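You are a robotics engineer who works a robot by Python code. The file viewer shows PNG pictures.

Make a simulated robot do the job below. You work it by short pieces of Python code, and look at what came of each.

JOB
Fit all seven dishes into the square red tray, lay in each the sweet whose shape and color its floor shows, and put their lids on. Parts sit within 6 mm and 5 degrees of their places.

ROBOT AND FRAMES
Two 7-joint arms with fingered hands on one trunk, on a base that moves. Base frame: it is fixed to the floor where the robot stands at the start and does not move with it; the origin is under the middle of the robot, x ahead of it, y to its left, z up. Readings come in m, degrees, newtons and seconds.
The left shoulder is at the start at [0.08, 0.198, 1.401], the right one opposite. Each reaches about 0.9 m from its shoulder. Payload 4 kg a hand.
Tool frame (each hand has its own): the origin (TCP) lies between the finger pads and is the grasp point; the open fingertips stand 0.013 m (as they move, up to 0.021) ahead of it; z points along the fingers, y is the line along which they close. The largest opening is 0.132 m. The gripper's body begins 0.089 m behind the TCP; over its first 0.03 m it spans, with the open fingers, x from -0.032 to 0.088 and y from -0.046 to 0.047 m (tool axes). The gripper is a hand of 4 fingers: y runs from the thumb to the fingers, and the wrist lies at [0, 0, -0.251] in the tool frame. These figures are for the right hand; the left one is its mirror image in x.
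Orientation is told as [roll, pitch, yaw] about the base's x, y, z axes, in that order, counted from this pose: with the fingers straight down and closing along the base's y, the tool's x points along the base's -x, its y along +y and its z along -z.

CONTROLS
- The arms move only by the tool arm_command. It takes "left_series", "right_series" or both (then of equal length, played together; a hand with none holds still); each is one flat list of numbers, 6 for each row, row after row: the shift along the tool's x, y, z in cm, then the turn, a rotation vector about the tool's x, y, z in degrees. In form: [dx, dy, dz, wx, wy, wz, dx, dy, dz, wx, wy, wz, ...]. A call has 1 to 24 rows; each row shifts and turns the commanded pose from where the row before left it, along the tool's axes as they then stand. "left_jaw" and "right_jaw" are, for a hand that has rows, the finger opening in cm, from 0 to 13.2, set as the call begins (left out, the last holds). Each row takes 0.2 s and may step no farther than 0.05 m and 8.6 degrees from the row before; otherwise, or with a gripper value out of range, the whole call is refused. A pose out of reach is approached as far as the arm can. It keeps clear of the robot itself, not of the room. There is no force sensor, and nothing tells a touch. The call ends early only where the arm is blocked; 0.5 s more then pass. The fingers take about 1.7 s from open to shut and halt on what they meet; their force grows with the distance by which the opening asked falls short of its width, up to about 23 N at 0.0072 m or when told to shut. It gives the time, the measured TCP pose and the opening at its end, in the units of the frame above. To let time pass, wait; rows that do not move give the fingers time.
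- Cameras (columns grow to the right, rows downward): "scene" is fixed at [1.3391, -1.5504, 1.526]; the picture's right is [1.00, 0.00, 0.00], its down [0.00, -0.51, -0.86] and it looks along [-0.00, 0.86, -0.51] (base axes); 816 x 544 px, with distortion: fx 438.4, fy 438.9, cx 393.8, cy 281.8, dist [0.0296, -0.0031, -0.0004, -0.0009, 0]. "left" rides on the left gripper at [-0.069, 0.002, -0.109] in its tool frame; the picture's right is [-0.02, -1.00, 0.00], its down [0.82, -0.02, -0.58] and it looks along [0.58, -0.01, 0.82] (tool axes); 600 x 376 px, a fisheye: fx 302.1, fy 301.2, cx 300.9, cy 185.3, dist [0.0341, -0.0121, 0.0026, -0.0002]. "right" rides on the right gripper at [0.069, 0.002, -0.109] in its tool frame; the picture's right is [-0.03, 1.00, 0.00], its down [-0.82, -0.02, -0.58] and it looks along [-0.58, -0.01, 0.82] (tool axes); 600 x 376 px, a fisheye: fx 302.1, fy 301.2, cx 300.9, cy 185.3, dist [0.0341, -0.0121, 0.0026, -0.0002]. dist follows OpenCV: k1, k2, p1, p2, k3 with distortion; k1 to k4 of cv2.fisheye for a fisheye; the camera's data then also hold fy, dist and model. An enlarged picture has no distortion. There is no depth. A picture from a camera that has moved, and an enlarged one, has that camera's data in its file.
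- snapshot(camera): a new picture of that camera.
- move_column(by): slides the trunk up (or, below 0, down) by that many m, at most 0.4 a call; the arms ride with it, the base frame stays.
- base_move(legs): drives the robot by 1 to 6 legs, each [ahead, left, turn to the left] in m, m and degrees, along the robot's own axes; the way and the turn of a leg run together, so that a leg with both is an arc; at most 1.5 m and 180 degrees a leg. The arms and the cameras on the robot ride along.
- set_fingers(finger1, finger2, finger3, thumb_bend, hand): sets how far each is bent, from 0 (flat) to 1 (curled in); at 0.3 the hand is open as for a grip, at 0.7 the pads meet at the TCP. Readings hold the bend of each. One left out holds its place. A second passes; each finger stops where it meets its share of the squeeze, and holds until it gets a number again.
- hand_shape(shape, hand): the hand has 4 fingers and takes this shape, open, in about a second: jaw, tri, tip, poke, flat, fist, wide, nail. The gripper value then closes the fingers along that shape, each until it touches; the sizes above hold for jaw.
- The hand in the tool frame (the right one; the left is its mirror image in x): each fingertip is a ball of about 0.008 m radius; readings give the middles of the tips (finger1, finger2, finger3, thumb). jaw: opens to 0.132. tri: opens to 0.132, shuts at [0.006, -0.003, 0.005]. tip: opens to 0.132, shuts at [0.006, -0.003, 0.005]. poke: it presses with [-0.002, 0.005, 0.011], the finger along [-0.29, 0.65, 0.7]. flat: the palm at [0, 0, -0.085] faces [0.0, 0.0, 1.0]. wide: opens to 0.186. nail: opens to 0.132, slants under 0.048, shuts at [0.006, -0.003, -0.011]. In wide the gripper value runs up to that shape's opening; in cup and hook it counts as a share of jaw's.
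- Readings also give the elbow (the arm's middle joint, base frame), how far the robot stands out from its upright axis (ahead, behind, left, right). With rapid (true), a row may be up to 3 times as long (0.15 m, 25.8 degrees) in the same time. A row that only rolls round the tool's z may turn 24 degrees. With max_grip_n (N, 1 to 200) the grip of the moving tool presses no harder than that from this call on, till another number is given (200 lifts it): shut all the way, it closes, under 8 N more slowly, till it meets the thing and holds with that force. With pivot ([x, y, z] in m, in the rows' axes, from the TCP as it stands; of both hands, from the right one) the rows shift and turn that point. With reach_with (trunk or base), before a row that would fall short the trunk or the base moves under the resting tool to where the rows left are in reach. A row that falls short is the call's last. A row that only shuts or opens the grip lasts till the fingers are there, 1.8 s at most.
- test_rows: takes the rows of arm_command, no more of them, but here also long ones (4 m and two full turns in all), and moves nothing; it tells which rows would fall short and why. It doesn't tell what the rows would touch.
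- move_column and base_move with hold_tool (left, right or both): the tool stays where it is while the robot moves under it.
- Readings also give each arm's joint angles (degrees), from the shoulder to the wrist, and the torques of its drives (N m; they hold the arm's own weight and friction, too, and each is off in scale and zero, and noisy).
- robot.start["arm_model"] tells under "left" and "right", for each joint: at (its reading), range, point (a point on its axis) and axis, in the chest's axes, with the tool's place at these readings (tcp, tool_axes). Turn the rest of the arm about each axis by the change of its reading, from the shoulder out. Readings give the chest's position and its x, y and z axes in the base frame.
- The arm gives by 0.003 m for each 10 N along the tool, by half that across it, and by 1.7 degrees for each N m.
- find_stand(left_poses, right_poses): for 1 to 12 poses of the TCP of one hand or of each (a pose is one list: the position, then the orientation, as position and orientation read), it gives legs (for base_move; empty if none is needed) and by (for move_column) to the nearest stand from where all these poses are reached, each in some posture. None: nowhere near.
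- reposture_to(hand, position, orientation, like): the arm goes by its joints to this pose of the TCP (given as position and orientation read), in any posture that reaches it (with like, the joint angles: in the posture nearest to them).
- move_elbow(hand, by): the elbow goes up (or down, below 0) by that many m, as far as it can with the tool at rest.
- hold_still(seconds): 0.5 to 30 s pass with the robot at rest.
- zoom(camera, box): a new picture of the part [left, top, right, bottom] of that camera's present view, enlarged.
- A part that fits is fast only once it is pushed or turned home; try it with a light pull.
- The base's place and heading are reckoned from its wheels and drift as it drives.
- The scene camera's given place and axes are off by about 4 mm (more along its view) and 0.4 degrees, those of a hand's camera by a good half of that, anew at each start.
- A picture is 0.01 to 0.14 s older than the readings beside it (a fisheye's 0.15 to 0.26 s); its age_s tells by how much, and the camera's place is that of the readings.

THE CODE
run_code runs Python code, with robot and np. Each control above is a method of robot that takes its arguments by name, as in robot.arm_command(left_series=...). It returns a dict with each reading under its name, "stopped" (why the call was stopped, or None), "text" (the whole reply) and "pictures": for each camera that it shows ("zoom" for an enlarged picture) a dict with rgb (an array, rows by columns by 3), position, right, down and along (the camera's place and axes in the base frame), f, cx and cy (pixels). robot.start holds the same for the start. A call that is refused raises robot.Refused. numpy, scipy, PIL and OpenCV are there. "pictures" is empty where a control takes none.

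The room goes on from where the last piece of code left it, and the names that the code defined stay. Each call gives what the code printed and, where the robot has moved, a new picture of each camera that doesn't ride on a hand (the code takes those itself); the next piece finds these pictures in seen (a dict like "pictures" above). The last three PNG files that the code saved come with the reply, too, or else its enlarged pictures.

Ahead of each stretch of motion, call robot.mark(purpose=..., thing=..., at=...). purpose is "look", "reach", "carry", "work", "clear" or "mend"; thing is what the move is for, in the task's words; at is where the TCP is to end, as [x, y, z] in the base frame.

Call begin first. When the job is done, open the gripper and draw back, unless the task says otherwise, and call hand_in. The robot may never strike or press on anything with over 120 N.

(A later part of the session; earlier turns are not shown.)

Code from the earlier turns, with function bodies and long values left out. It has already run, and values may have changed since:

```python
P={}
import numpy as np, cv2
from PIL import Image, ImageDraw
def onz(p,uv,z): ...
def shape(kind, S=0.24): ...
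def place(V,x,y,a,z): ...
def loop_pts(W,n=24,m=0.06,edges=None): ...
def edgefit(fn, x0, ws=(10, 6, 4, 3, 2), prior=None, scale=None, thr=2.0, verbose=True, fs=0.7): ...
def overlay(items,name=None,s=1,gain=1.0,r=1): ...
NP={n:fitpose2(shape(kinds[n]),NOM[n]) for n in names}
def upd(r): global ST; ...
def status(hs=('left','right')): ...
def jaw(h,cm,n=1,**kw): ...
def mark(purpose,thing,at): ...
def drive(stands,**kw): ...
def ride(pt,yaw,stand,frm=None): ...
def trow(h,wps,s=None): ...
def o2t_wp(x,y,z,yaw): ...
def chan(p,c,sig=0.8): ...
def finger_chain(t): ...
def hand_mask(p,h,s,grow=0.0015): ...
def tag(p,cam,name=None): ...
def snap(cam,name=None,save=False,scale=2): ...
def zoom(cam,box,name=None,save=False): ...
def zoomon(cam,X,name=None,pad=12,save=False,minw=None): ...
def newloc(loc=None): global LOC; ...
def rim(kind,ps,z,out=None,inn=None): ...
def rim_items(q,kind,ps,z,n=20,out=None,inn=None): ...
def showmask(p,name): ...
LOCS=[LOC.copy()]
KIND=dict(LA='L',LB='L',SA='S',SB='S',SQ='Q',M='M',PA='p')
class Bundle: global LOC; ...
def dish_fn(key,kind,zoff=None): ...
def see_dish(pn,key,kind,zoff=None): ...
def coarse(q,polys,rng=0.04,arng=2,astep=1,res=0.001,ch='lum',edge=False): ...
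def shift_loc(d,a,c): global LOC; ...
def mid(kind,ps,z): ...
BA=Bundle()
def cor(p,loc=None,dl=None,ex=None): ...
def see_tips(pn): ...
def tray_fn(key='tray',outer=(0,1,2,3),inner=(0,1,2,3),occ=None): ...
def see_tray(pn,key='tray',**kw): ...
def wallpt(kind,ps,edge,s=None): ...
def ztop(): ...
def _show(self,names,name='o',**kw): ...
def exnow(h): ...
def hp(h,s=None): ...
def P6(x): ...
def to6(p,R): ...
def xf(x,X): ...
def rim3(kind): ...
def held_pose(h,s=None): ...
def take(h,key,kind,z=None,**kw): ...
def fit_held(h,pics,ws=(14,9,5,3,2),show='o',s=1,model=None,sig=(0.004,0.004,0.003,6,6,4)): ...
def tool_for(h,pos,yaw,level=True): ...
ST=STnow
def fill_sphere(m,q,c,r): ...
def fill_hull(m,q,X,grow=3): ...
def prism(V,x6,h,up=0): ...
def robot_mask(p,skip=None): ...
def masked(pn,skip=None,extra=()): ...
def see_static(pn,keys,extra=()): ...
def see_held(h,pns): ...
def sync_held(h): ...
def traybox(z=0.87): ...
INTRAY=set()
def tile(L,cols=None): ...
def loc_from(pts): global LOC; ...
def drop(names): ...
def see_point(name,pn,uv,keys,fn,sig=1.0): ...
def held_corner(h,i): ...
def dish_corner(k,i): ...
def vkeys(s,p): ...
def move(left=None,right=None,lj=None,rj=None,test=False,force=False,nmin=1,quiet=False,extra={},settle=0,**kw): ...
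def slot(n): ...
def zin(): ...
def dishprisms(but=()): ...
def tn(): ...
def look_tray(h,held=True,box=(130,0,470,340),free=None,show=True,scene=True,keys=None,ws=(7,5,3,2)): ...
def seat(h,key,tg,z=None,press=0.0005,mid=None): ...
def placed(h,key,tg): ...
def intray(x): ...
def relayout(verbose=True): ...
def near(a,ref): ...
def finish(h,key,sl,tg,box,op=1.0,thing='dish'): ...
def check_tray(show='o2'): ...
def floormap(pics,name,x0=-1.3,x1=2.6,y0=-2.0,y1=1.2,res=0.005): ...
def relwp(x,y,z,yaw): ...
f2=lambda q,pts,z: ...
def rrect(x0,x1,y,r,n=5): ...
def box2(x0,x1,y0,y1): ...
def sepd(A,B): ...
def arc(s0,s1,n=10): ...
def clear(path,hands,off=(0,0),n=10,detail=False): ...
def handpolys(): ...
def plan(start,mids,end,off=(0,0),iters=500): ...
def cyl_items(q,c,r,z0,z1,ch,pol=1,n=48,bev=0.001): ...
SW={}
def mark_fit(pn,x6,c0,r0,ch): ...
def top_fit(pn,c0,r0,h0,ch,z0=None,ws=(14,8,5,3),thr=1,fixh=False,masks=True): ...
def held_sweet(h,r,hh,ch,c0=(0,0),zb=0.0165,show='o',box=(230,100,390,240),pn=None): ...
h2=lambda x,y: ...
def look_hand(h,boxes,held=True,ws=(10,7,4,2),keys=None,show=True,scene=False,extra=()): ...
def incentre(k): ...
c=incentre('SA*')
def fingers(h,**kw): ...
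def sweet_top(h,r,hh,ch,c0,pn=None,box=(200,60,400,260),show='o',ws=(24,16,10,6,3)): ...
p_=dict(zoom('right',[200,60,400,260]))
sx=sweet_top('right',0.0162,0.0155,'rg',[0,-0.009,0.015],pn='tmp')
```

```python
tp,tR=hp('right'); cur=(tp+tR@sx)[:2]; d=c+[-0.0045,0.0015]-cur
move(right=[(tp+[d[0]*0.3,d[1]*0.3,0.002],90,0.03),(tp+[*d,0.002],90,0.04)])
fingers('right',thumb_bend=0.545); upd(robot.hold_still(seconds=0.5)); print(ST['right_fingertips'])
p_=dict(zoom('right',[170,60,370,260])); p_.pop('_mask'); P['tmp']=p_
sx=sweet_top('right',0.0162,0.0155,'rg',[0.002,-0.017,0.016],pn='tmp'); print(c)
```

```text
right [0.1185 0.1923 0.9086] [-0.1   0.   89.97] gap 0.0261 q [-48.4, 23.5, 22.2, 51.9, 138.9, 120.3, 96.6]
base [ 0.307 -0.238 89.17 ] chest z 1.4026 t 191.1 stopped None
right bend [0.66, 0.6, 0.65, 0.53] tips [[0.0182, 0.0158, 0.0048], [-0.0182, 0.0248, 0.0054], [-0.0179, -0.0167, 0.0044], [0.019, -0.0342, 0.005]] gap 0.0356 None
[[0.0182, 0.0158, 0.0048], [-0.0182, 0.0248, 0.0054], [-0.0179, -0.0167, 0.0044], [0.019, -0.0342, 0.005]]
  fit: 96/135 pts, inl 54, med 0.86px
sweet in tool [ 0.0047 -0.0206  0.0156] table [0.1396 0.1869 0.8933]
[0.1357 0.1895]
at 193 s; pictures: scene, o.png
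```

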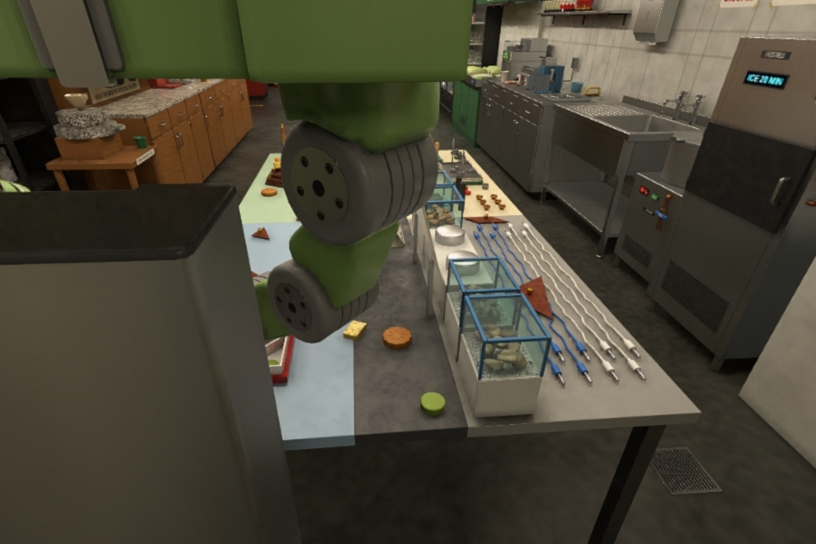

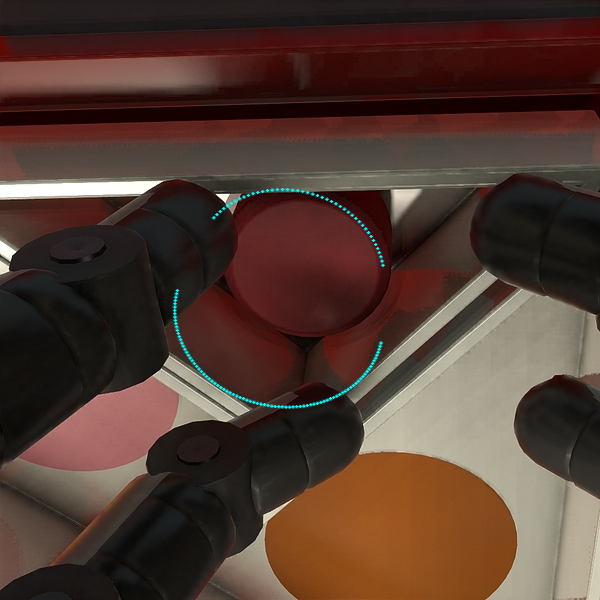

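```python
import inspect,types
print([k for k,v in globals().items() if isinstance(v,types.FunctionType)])
status()
print({k:v for k,v in ST.items() if k not in('text',)})
print(SW)
for k,v in BA.x.items():
    if isinstance(k,str) and not k.startswith('hg_'): print(k,v.round(4))
print(list(P.keys())[-30:])
```

```text
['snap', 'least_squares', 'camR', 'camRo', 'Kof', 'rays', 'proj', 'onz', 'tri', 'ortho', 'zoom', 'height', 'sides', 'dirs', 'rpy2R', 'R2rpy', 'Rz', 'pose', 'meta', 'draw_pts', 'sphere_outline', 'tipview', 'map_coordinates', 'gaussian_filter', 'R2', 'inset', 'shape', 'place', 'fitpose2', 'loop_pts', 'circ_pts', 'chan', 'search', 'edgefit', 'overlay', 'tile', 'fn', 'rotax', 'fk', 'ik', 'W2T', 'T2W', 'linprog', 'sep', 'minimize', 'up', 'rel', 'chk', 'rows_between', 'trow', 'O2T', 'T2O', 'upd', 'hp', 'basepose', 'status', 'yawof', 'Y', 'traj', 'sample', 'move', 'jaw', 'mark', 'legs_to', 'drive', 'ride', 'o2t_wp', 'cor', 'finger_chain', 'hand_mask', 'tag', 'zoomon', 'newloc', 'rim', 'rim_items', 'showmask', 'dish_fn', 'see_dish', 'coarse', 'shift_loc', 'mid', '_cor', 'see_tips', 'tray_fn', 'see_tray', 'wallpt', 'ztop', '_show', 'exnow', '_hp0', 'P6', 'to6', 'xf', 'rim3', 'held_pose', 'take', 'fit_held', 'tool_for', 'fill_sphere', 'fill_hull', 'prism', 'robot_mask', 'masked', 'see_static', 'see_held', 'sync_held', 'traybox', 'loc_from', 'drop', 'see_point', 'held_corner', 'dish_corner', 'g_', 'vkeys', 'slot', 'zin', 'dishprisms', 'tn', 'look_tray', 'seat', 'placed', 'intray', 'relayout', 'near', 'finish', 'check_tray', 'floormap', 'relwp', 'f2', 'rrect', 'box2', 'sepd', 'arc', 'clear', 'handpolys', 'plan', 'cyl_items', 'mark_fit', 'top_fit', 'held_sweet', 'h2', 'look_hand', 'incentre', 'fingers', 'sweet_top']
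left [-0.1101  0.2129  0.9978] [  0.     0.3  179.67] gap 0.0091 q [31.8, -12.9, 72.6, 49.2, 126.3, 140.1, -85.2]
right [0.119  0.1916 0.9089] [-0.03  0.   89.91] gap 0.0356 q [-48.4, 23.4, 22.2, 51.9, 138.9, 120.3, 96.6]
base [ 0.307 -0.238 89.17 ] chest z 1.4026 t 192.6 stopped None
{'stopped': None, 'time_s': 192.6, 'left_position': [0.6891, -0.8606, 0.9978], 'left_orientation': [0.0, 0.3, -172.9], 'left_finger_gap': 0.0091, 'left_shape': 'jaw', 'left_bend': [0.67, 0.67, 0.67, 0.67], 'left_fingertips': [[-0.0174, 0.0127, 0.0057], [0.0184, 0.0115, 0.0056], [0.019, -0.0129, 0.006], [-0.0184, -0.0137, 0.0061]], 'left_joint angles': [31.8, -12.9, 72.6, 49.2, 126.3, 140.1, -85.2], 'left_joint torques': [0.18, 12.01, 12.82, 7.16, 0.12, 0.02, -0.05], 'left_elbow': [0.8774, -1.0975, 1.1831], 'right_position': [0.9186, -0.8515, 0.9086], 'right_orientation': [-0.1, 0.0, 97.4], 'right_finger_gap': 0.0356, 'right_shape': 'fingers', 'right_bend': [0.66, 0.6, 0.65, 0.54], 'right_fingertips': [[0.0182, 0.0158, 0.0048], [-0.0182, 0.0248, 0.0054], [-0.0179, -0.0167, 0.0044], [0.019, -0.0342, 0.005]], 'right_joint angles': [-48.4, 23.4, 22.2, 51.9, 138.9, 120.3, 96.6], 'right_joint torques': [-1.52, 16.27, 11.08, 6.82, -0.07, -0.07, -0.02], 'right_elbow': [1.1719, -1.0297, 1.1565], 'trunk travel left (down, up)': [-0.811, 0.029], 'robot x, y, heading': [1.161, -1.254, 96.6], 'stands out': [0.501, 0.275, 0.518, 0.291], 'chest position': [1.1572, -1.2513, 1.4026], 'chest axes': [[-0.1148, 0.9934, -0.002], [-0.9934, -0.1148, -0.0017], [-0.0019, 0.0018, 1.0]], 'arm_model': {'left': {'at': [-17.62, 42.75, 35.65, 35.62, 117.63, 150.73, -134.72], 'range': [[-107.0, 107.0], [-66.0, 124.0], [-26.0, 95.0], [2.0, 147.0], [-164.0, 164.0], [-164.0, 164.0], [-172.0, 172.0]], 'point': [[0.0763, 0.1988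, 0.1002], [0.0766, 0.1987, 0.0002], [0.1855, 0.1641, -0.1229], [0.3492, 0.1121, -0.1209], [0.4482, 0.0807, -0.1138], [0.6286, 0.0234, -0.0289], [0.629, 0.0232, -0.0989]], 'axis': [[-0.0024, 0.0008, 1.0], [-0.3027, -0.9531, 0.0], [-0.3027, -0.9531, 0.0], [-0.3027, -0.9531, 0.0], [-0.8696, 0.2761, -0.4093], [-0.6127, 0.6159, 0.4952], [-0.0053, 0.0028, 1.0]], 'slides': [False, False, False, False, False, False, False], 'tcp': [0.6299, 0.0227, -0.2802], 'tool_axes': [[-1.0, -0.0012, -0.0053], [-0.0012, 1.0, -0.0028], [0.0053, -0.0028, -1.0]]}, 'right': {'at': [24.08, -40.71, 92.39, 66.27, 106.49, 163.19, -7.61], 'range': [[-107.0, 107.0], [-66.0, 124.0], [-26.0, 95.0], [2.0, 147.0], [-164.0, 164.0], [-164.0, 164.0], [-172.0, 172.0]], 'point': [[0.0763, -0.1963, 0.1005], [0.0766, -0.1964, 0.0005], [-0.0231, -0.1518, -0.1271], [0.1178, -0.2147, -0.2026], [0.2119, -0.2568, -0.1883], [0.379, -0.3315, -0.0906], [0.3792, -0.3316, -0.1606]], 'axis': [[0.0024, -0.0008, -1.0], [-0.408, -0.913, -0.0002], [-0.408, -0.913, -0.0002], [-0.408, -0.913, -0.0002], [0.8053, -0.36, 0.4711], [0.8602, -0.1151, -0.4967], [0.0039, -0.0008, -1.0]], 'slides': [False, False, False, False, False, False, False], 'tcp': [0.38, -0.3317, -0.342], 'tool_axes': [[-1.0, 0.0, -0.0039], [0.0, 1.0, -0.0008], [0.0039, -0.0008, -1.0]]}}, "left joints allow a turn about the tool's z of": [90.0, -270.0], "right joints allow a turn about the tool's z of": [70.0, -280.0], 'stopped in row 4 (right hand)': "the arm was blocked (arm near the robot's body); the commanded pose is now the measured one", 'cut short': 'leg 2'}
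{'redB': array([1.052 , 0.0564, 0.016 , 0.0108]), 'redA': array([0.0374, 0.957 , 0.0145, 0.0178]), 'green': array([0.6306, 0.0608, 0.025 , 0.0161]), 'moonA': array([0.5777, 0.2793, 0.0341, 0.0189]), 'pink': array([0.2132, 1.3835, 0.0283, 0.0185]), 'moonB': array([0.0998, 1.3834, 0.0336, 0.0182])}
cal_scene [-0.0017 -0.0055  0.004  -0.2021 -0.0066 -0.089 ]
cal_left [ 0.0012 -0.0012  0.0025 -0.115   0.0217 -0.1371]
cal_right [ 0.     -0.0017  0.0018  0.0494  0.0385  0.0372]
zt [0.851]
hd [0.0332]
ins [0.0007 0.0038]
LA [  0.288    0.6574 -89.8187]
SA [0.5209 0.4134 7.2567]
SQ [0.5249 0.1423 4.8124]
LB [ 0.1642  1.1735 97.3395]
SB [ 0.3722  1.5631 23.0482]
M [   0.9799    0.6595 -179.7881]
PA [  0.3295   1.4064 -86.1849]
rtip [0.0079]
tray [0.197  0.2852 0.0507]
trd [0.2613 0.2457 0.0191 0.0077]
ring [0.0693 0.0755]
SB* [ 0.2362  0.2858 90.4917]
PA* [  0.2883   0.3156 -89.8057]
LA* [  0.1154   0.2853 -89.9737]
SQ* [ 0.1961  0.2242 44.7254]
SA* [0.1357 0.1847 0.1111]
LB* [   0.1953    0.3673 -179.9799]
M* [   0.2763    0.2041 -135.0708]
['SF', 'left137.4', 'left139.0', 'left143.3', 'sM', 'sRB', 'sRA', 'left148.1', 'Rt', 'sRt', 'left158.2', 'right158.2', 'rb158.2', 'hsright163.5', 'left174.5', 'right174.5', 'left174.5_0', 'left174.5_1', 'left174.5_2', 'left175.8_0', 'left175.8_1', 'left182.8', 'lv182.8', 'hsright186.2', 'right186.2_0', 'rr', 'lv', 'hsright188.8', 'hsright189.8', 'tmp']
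at 193 s; pictures: none, as the robot has not moved
```

```python
snap('right','r',save=True); snap('left','l',save=True)
```

```text
at 193 s; pictures: r.png, l.png
```

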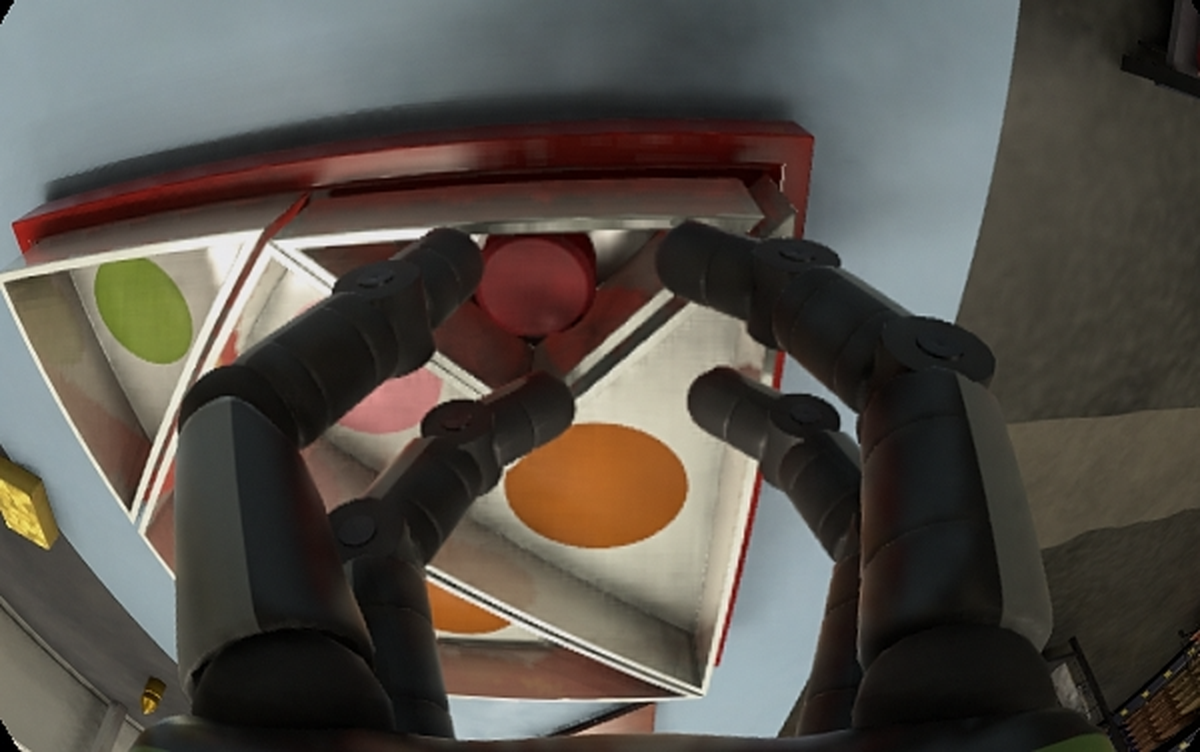

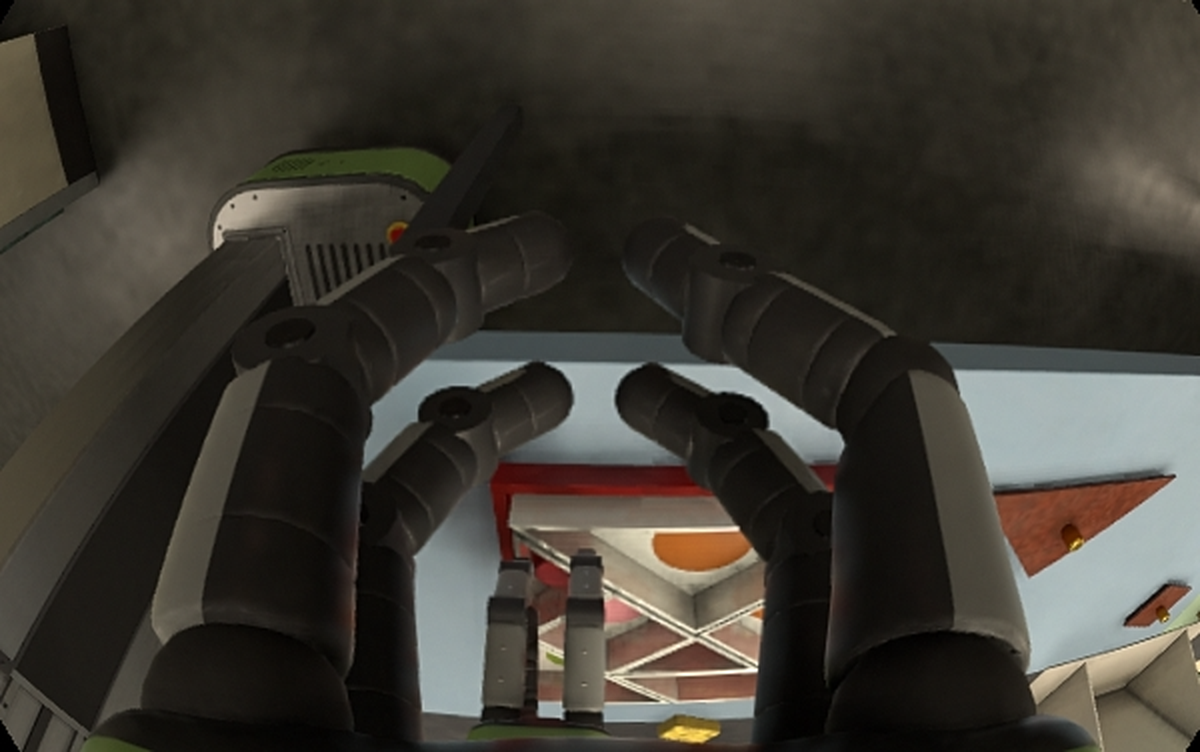

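```python
n=look_hand('right',[(120,50,420,280)],held=False)
pn=n[0].split(':')[0]
x,it=top_fit(pn,incentre('SA*')+[0,0.002],0.0162,0.0155,'rg',z0=zin()-0.030)
print(x.round(4),incentre('SA*').round(4))
overlay(it+[i for k in n for i in BA.items(BA.obs[k])],'o',s=1.5)
```

```text
right192.6_0:tray: 11/168 inl 11 med 0.22;  right192.6_0:LA*: 45/120 inl 43 med 0.29;  right192.6_0:LB*: 17/120 inl 17 med 0.40;  right192.6_0:M*: 5/120 inl 2 med 2.02;  right192.6_0:PA*: 0/160 inl 0 med -1.00;  right192.6_0:SA*: 11/120 inl 5 med 1.33;  right192.6_0:SB*: 0/120 inl 0 med -1.00;  right192.6_0:SQ*: 14/160 inl 10 med 0.48;
right at [0.1175 0.1917 0.9084] [-0.03 -0.05 89.87]
  fit: 43/72 pts, inl 37, med 0.14px
[0.1371 0.1928 0.0158 0.0156] [0.1357 0.1895]
at 193 s; pictures: o.png
```

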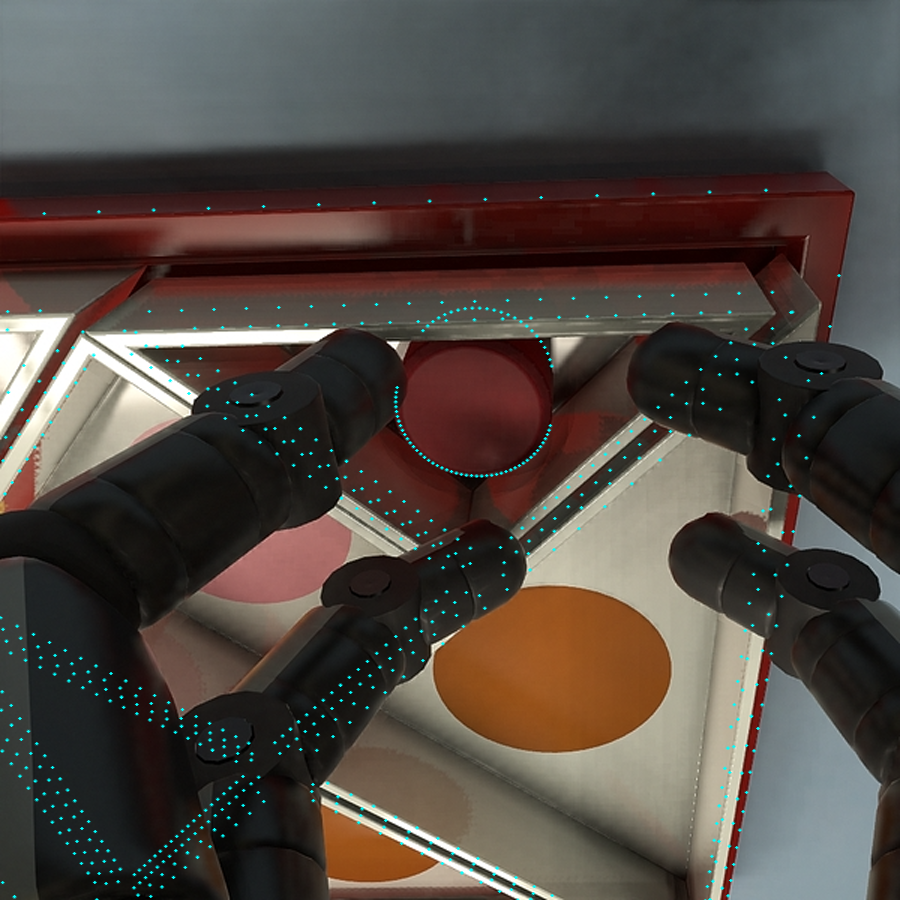

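```python
drop(n)
zoom('right',(0,40,420,370),'rw'); zoom('left',(220,215,400,365),'lw')
q=BA.pic(masked('rw')); ql=BA.pic(masked('lw'))
its=[]
for k in ['SA*','LA*','M*','SQ*']:
    A,B=rim3(KIND[k]); x0=np.r_[BA.x[k][:2],zin(),0,0,BA.x[k][2]]
    if k=='SA*': x0[1]+=0.002
    fn=lambda x:[it for qq in (q,) for it in ((qq,*loop_pts(xf(x,A),40),'lum',1),(qq,*loop_pts(xf(x,B),40),'lum',-1))]
    x=edgefit(fn,x0,ws=(8,5,3,2),scale=[1e-3]*3+[1]*3,prior=lambda x:(x-x0)/np.array([0.003,0.003,0.0002,0.2,0.2,2]))
    print(k,x.round(4),BA.x[k].round(4)); its+=fn(x)
overlay(its,'o',s=2)
Image.fromarray(P['lw']['rgb']).resize((1200,1000)).save('l.png')
```

```text
fit: 108/240 pts, inl 100, med 0.33px
SA* [ 0.1415  0.1887  0.8907 -0.0029  0.0099 -0.0889] [0.1357 0.1847 0.1111]
  fit: 141/240 pts, inl 141, med 0.08px
LA* [  0.1154   0.2848   0.8918   0.0268  -0.1282 -90.0692] [  0.1154   0.2853 -89.9737]
  fit: 206/240 pts, inl 203, med 0.09px
M* [   0.2784    0.205     0.8912    0.0115    0.0522 -135.0852] [   0.2763    0.2041 -135.0708]
  fit: 59/320 pts, inl 57, med 0.42px
SQ* [ 0.1973  0.2251  0.8919  0.0098  0.0041 44.9898] [ 0.1961  0.2242 44.7254]
at 193 s; pictures: o.png, l.png
```

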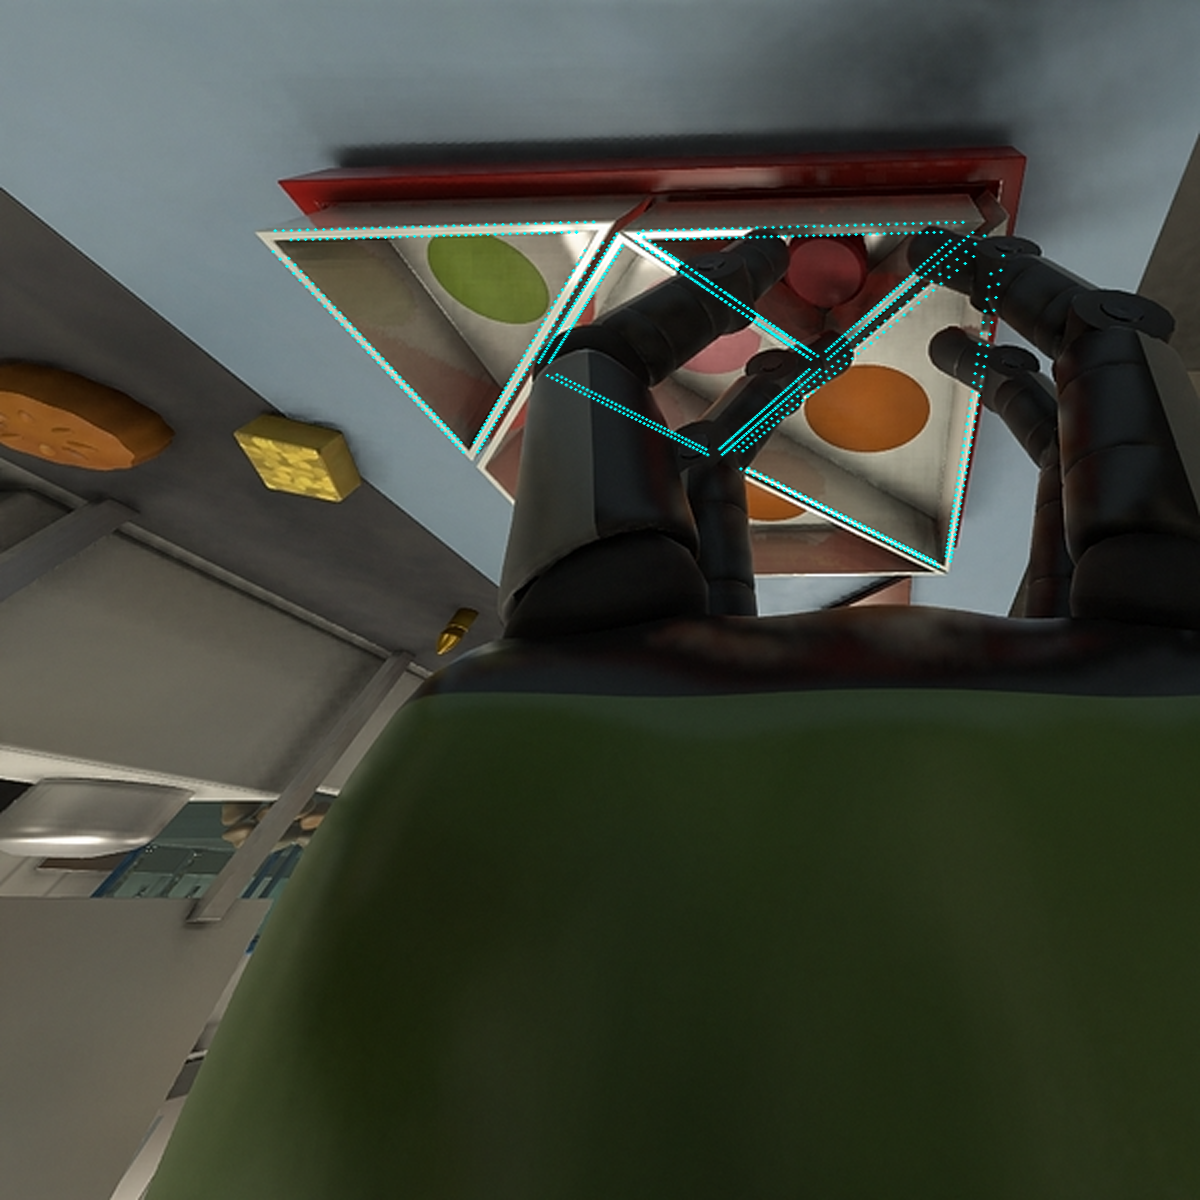

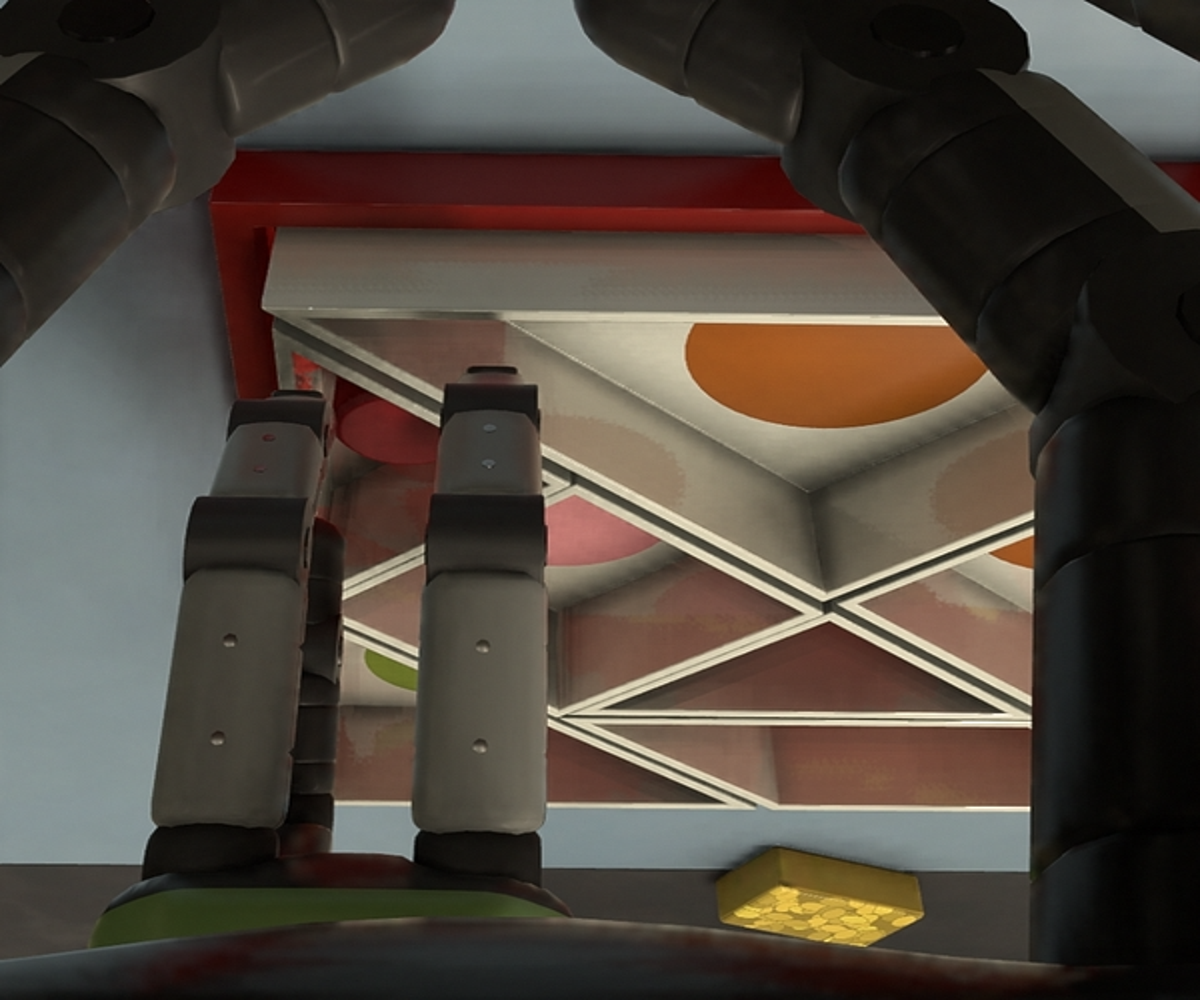

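```python
zoom('right',(115,90,235,190),'c1'); zoom('right',(300,70,420,170),'c2'); zoom('right',(210,100,330,220),'c3')
L=[]
for pn in('c1','c2','c3'):
    q=BA.pic(P[pn]); its=[]
    for k,x0 in (('SA*',[*BA.x['SA*'][:2],zin(),0,0,BA.x['SA*'][2]]),('LA*',[0.1154,0.2848,zin(),0,0,-90.07]),('M*',[0.2784,0.205,zin()-0.0005,0,0,-135.08]),('SQ*',[*BA.x['SQ*'][:2],zin(),0,0,BA.x['SQ*'][2]])):
        A,B=rim3(KIND[k]); its+=[(q,*loop_pts(xf(np.array(x0),A),30,0)),(q,*loop_pts(xf(np.array(x0),B),30,0))]
    L+=overlay(its,None,s=1.5,gain=1.2)
Image.fromarray(tile(L)).save('o.png')
```

```text
at 193 s; pictures: o.png
```

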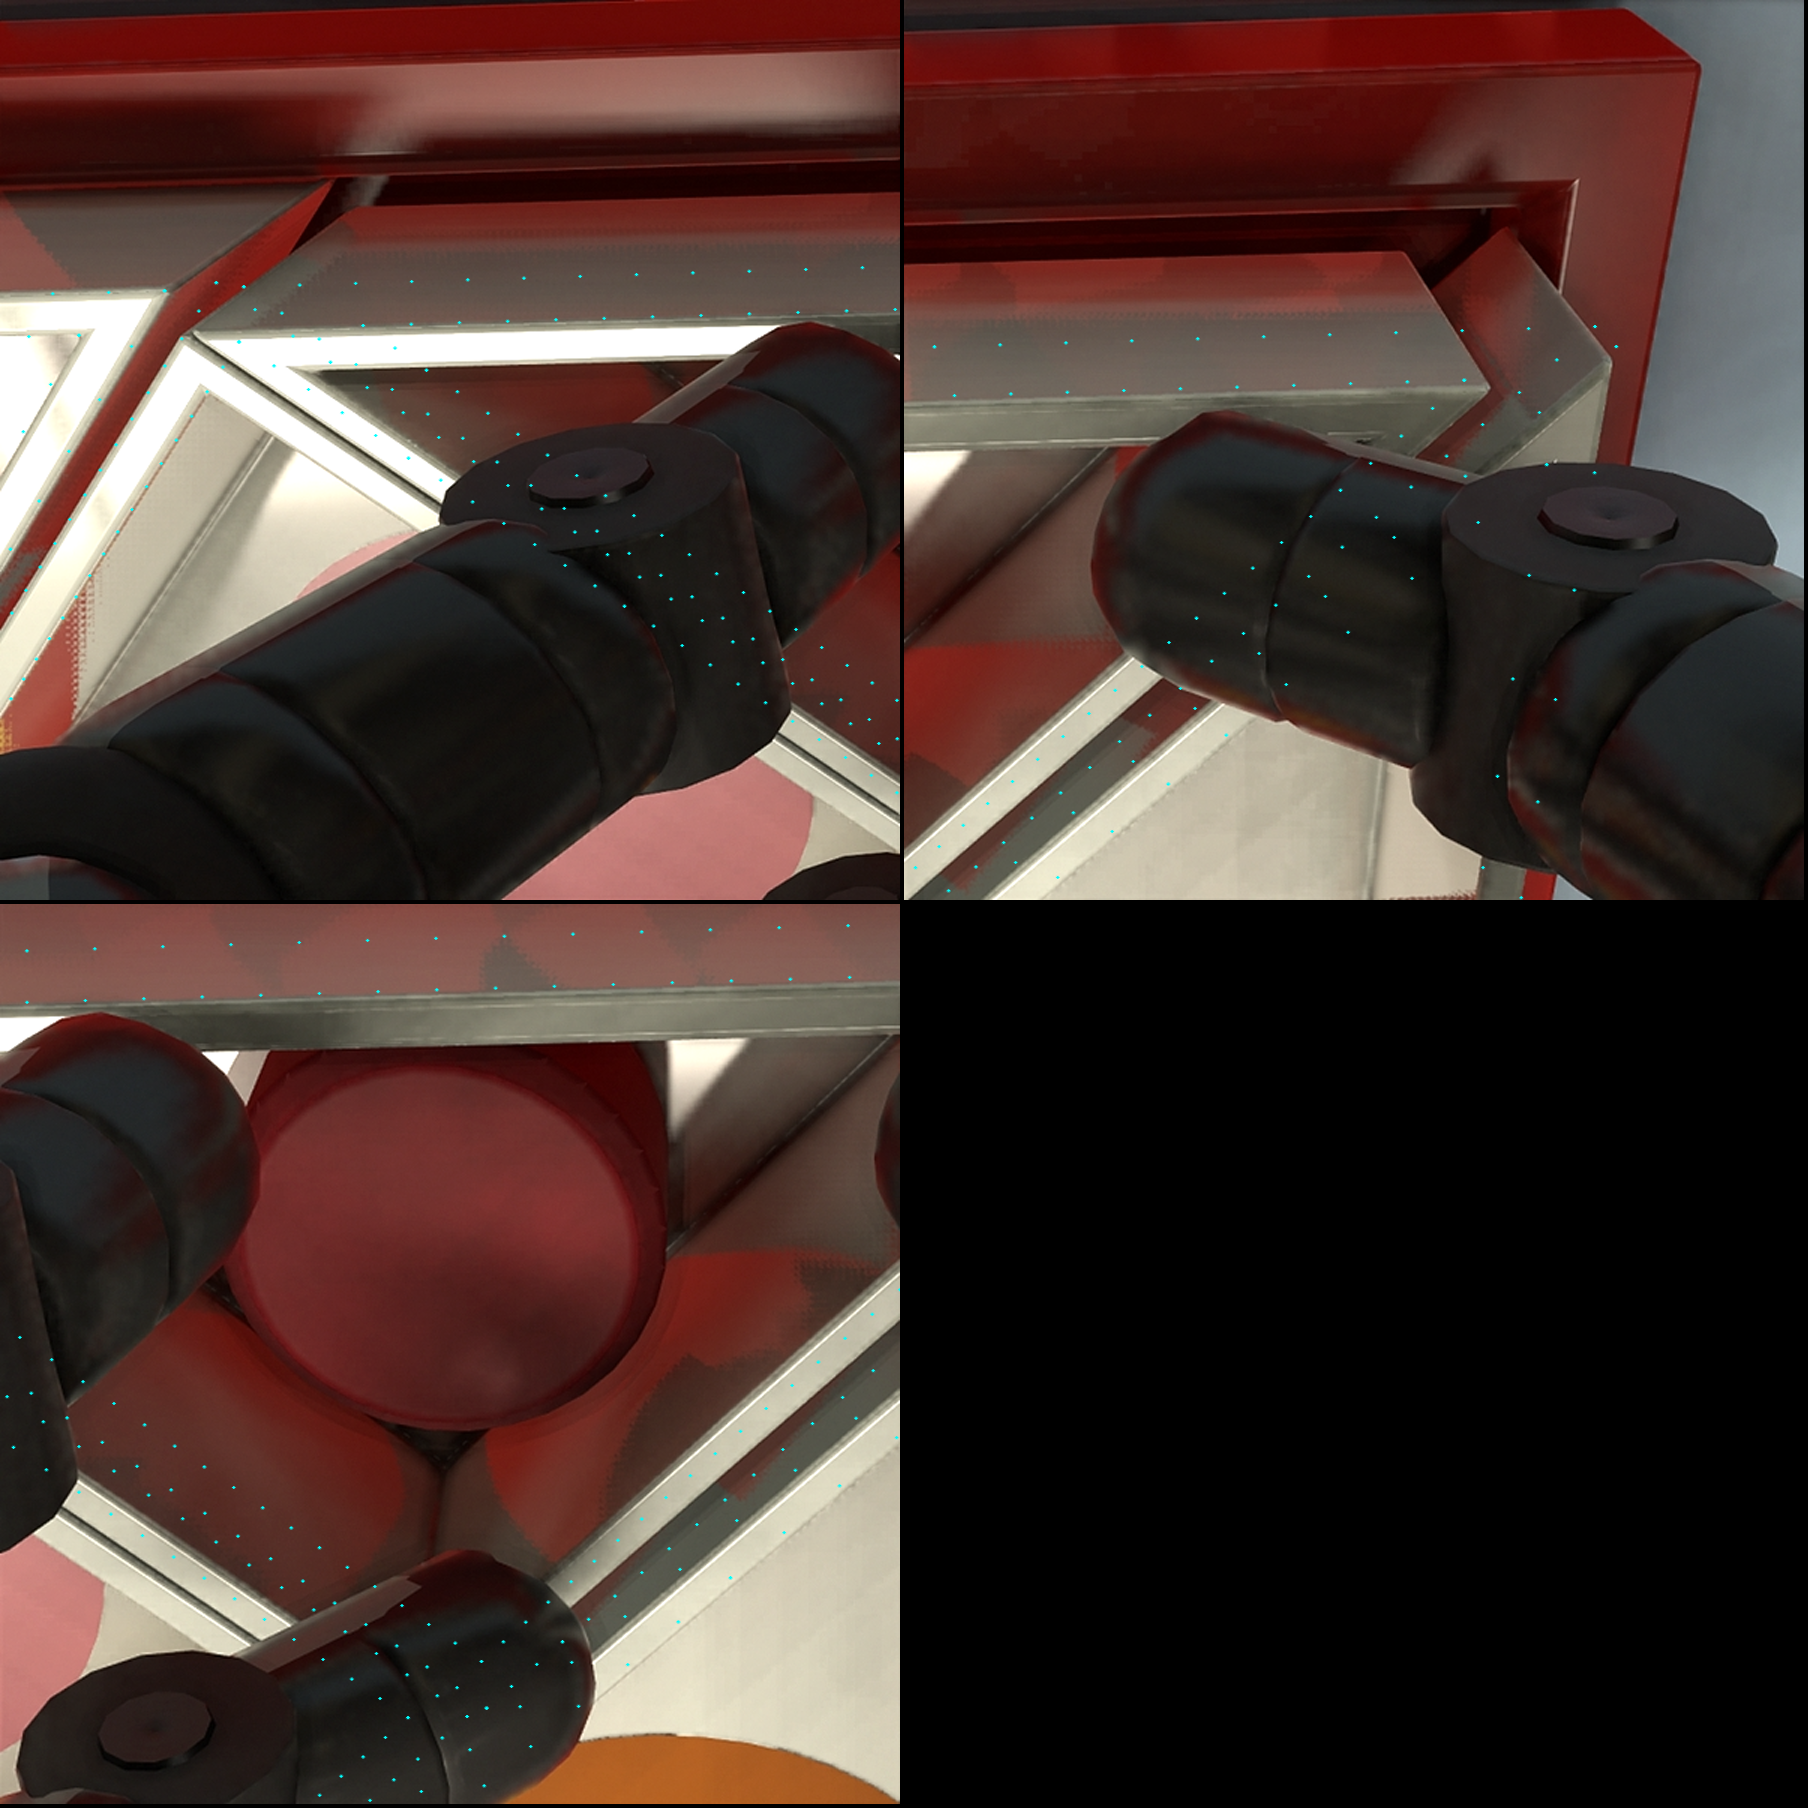

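```python
q1=BA.pic(P['c1']); q2=BA.pic(P['c2'])
s=1.5
print(onz(q1,[(190/s,331/s),(183/s,338/s),(168/s,290/s)],zin()).round(4),onz(q2,[((1490-904)/s,387/s),((1611-904)/s,360/s)],zin()).round(4))
for k in ['SA*','SQ*','M*','LA*']: print(k,rim(KIND[k],BA.x[k],zin(),*BA.x['ins'])[0][:,:2].round(4).tolist())
print(onz(q2,[((1578-904)/s,181/s),((1699-904)/s,66/s)],0.8701).round(4))
t=BA.x['tray']; print(place(shape('T',BA.x['trd'][1]),*t,0)[0],place(shape('T',BA.x['trd'][0]),*t,0)[0])
print(NP)
```

```text
[[0.1991 0.1687 0.8919]
 [0.1998 0.1692 0.8919]
 [0.1995 0.1657 0.8919]] [[0.0833 0.169  0.8919]
 [0.0761 0.1675 0.8919]]
SA* [[0.0775, 0.1653], [0.194, 0.1655], [0.1356, 0.2237]]
SQ* [[0.1958, 0.1652], [0.2551, 0.2239], [0.1964, 0.2831], [0.1371, 0.2244]]
M* [[0.3157, 0.2823], [0.198, 0.1649], [0.3155, 0.1647]]
LA* [[0.0761, 0.4035], [0.0762, 0.167], [0.1944, 0.2853]]
[[0.0732 0.1628 0.8701]
 [0.0663 0.1555 0.8701]]
[0.0742 0.1623 0.    ] [0.0665 0.1545 0.    ]
{'L1': array([ -0.08,   0.  , -90.  ]), 'L2': array([  0.  ,   0.08, 180.  ]), 'M': array([   0.08,   -0.08, -135.  ]), 'S1': array([-0.06, -0.1 , -0.  ]), 'Q': array([-0.  , -0.06, 45.  ]), 'S2': array([ 0.04, -0.  , 90.  ]), 'P': array([ 0.09,  0.03, 90.  ])}
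at 193 s; pictures: none, as the robot has not moved
```

```python
ks=sorted(INTRAY)
drop([n for n in BA.obs if n.split(':')[1] in ks and not n.startswith('keep')])
print([n for n in BA.obs if n.startswith('keep')])
BA.x['SA*']=BA.x['SA*']+[0.0055,0.0033,0]; BA.x['SQ*']=BA.x['SQ*']+[0.004,0.004,0]; BA.x['M*']=BA.x['M*']+[0.0015,0.0008,0]
for k in ks: BA.pr[k]=(BA.x[k].copy(),np.array([0.003,0.003,1.5]))
zoom('left',(225,222,395,345),'lw2'); zoom('right',(0,90,180,270),'c4'); zoom('right',(200,200,400,370),'c5')
n=[]
for pn in ['c1','c2','c3','c4','c5']:
    n+=see_static(pn,['tray'],extra=dishprisms())+see_static(pn,ks)
fr=[('ex','right',ST['time_s']),('loc',len(LOCS)-1)]+ks
BA.run(n,ws=(10,7,4,2),free=fr)
L=BA.show(n,None); Image.fromarray(tile(L,3)).save('o.png')
nl=see_static('lw2',['tray'],extra=dishprisms())+see_static('lw2',ks)
BA.show(nl,'o2',s=2)
relayout()
```

```text
[]
  c1:tray: 7/168 inl 7 med 0.46;  c1:LA*: 0/120 inl 0 med -1.00;  c1:LB*: 0/120 inl 0 med -1.00;  c1:M*: 4/120 inl 4 med 0.12;  c1:PA*: 0/160 inl 0 med -1.00;  c1:SA*: 14/120 inl 14 med 0.27;  c1:SB*: 0/120 inl 0 med -1.00;  c1:SQ*: 20/160 inl 20 med 0.37;  c2:tray: 2/168 inl 2 med 0.18;  c2:LA*: 4/120 inl 4 med 0.27;  c2:LB*: 0/120 inl 0 med -1.00;  c2:M*: 0/120 inl 0 med -1.00;  c2:PA*: 0/160 inl 0 med -1.00;  c2:SA*: 18/120 inl 16 med 0.39;  c2:SB*: 0/120 inl 0 med -1.00;  c2:SQ*: 0/160 inl 0 med -1.00;  c3:tray: 0/168 inl 0 med -1.00;  c3:LA*: 7/120 inl 7 med 0.30;  c3:LB*: 0/120 inl 0 med -1.00;  c3:M*: 0/120 inl 0 med -1.00;  c3:PA*: 0/160 inl 0 med -1.00;  c3:SA*: 38/120 inl 31 med 0.46;  c3:SB*: 0/120 inl 0 med -1.00;  c3:SQ*: 4/160 inl 4 med 0.16;  c4:tray: 14/168 inl 14 med 0.25;  c4:LA*: 0/120 inl 0 med -1.00;  c4:LB*: 0/120 inl 0 med -1.00;  c4:M*: 101/120 inl 92 med 0.31;  c4:PA*: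 4/160 inl 4 med 0.02;  c4:SA*: 11/120 inl 6 med 0.87;  c4:SB*: 0/120 inl 0 med -1.00;  c4:SQ*: 12/160 inl 12 med 0.16;  c5:tray: 12/168 inl 12 med 0.06;  c5:LA*: 64/120 inl 54 med 0.14;  c5:LB*: 59/120 inl 59 med 0.23;  c5:M*: 0/120 inl 0 med -1.00;  c5:PA*: 0/160 inl 0 med -1.00;  c5:SA*: 4/120 inl 3 med 0.29;  c5:SB*: 0/120 inl 0 med -1.00;  c5:SQ*: 2/160 inl 2 med 0.32;
offsets {'L1': [-1.4, -1.0], 'L2': [-1.8, 1.4], 'M': [1.2, -1.8], 'S1': [4.7, 1.6], 'Q': [3.8, 1.8], 'S2': [-0.8, 0.5], 'P': [1.5, 0.2]}
gaps [('L1|wallu-', 2.0), ('L1|wallv-', 3.6), ('L1|L2', 2.8), ('L1|Q', 3.2), ('L1|S2', 2.7), ('L2|wallu-', 2.8), ('L2|wallv+', 2.0), ('L2|S2', 2.3), ('M|wallu+', 2.3), ('M|wallv-', 1.8), ('M|S1', 2.3), ('M|Q', 1.9), ('M|P', 2.4), ('S1|Q', 0.9), ('Q|S2', -2.8), ('Q|P', -0.2), ('S2|P', 3.5), ('P|wallu+', 2.0)]
at 193 s; pictures: o.png, o2.png
```

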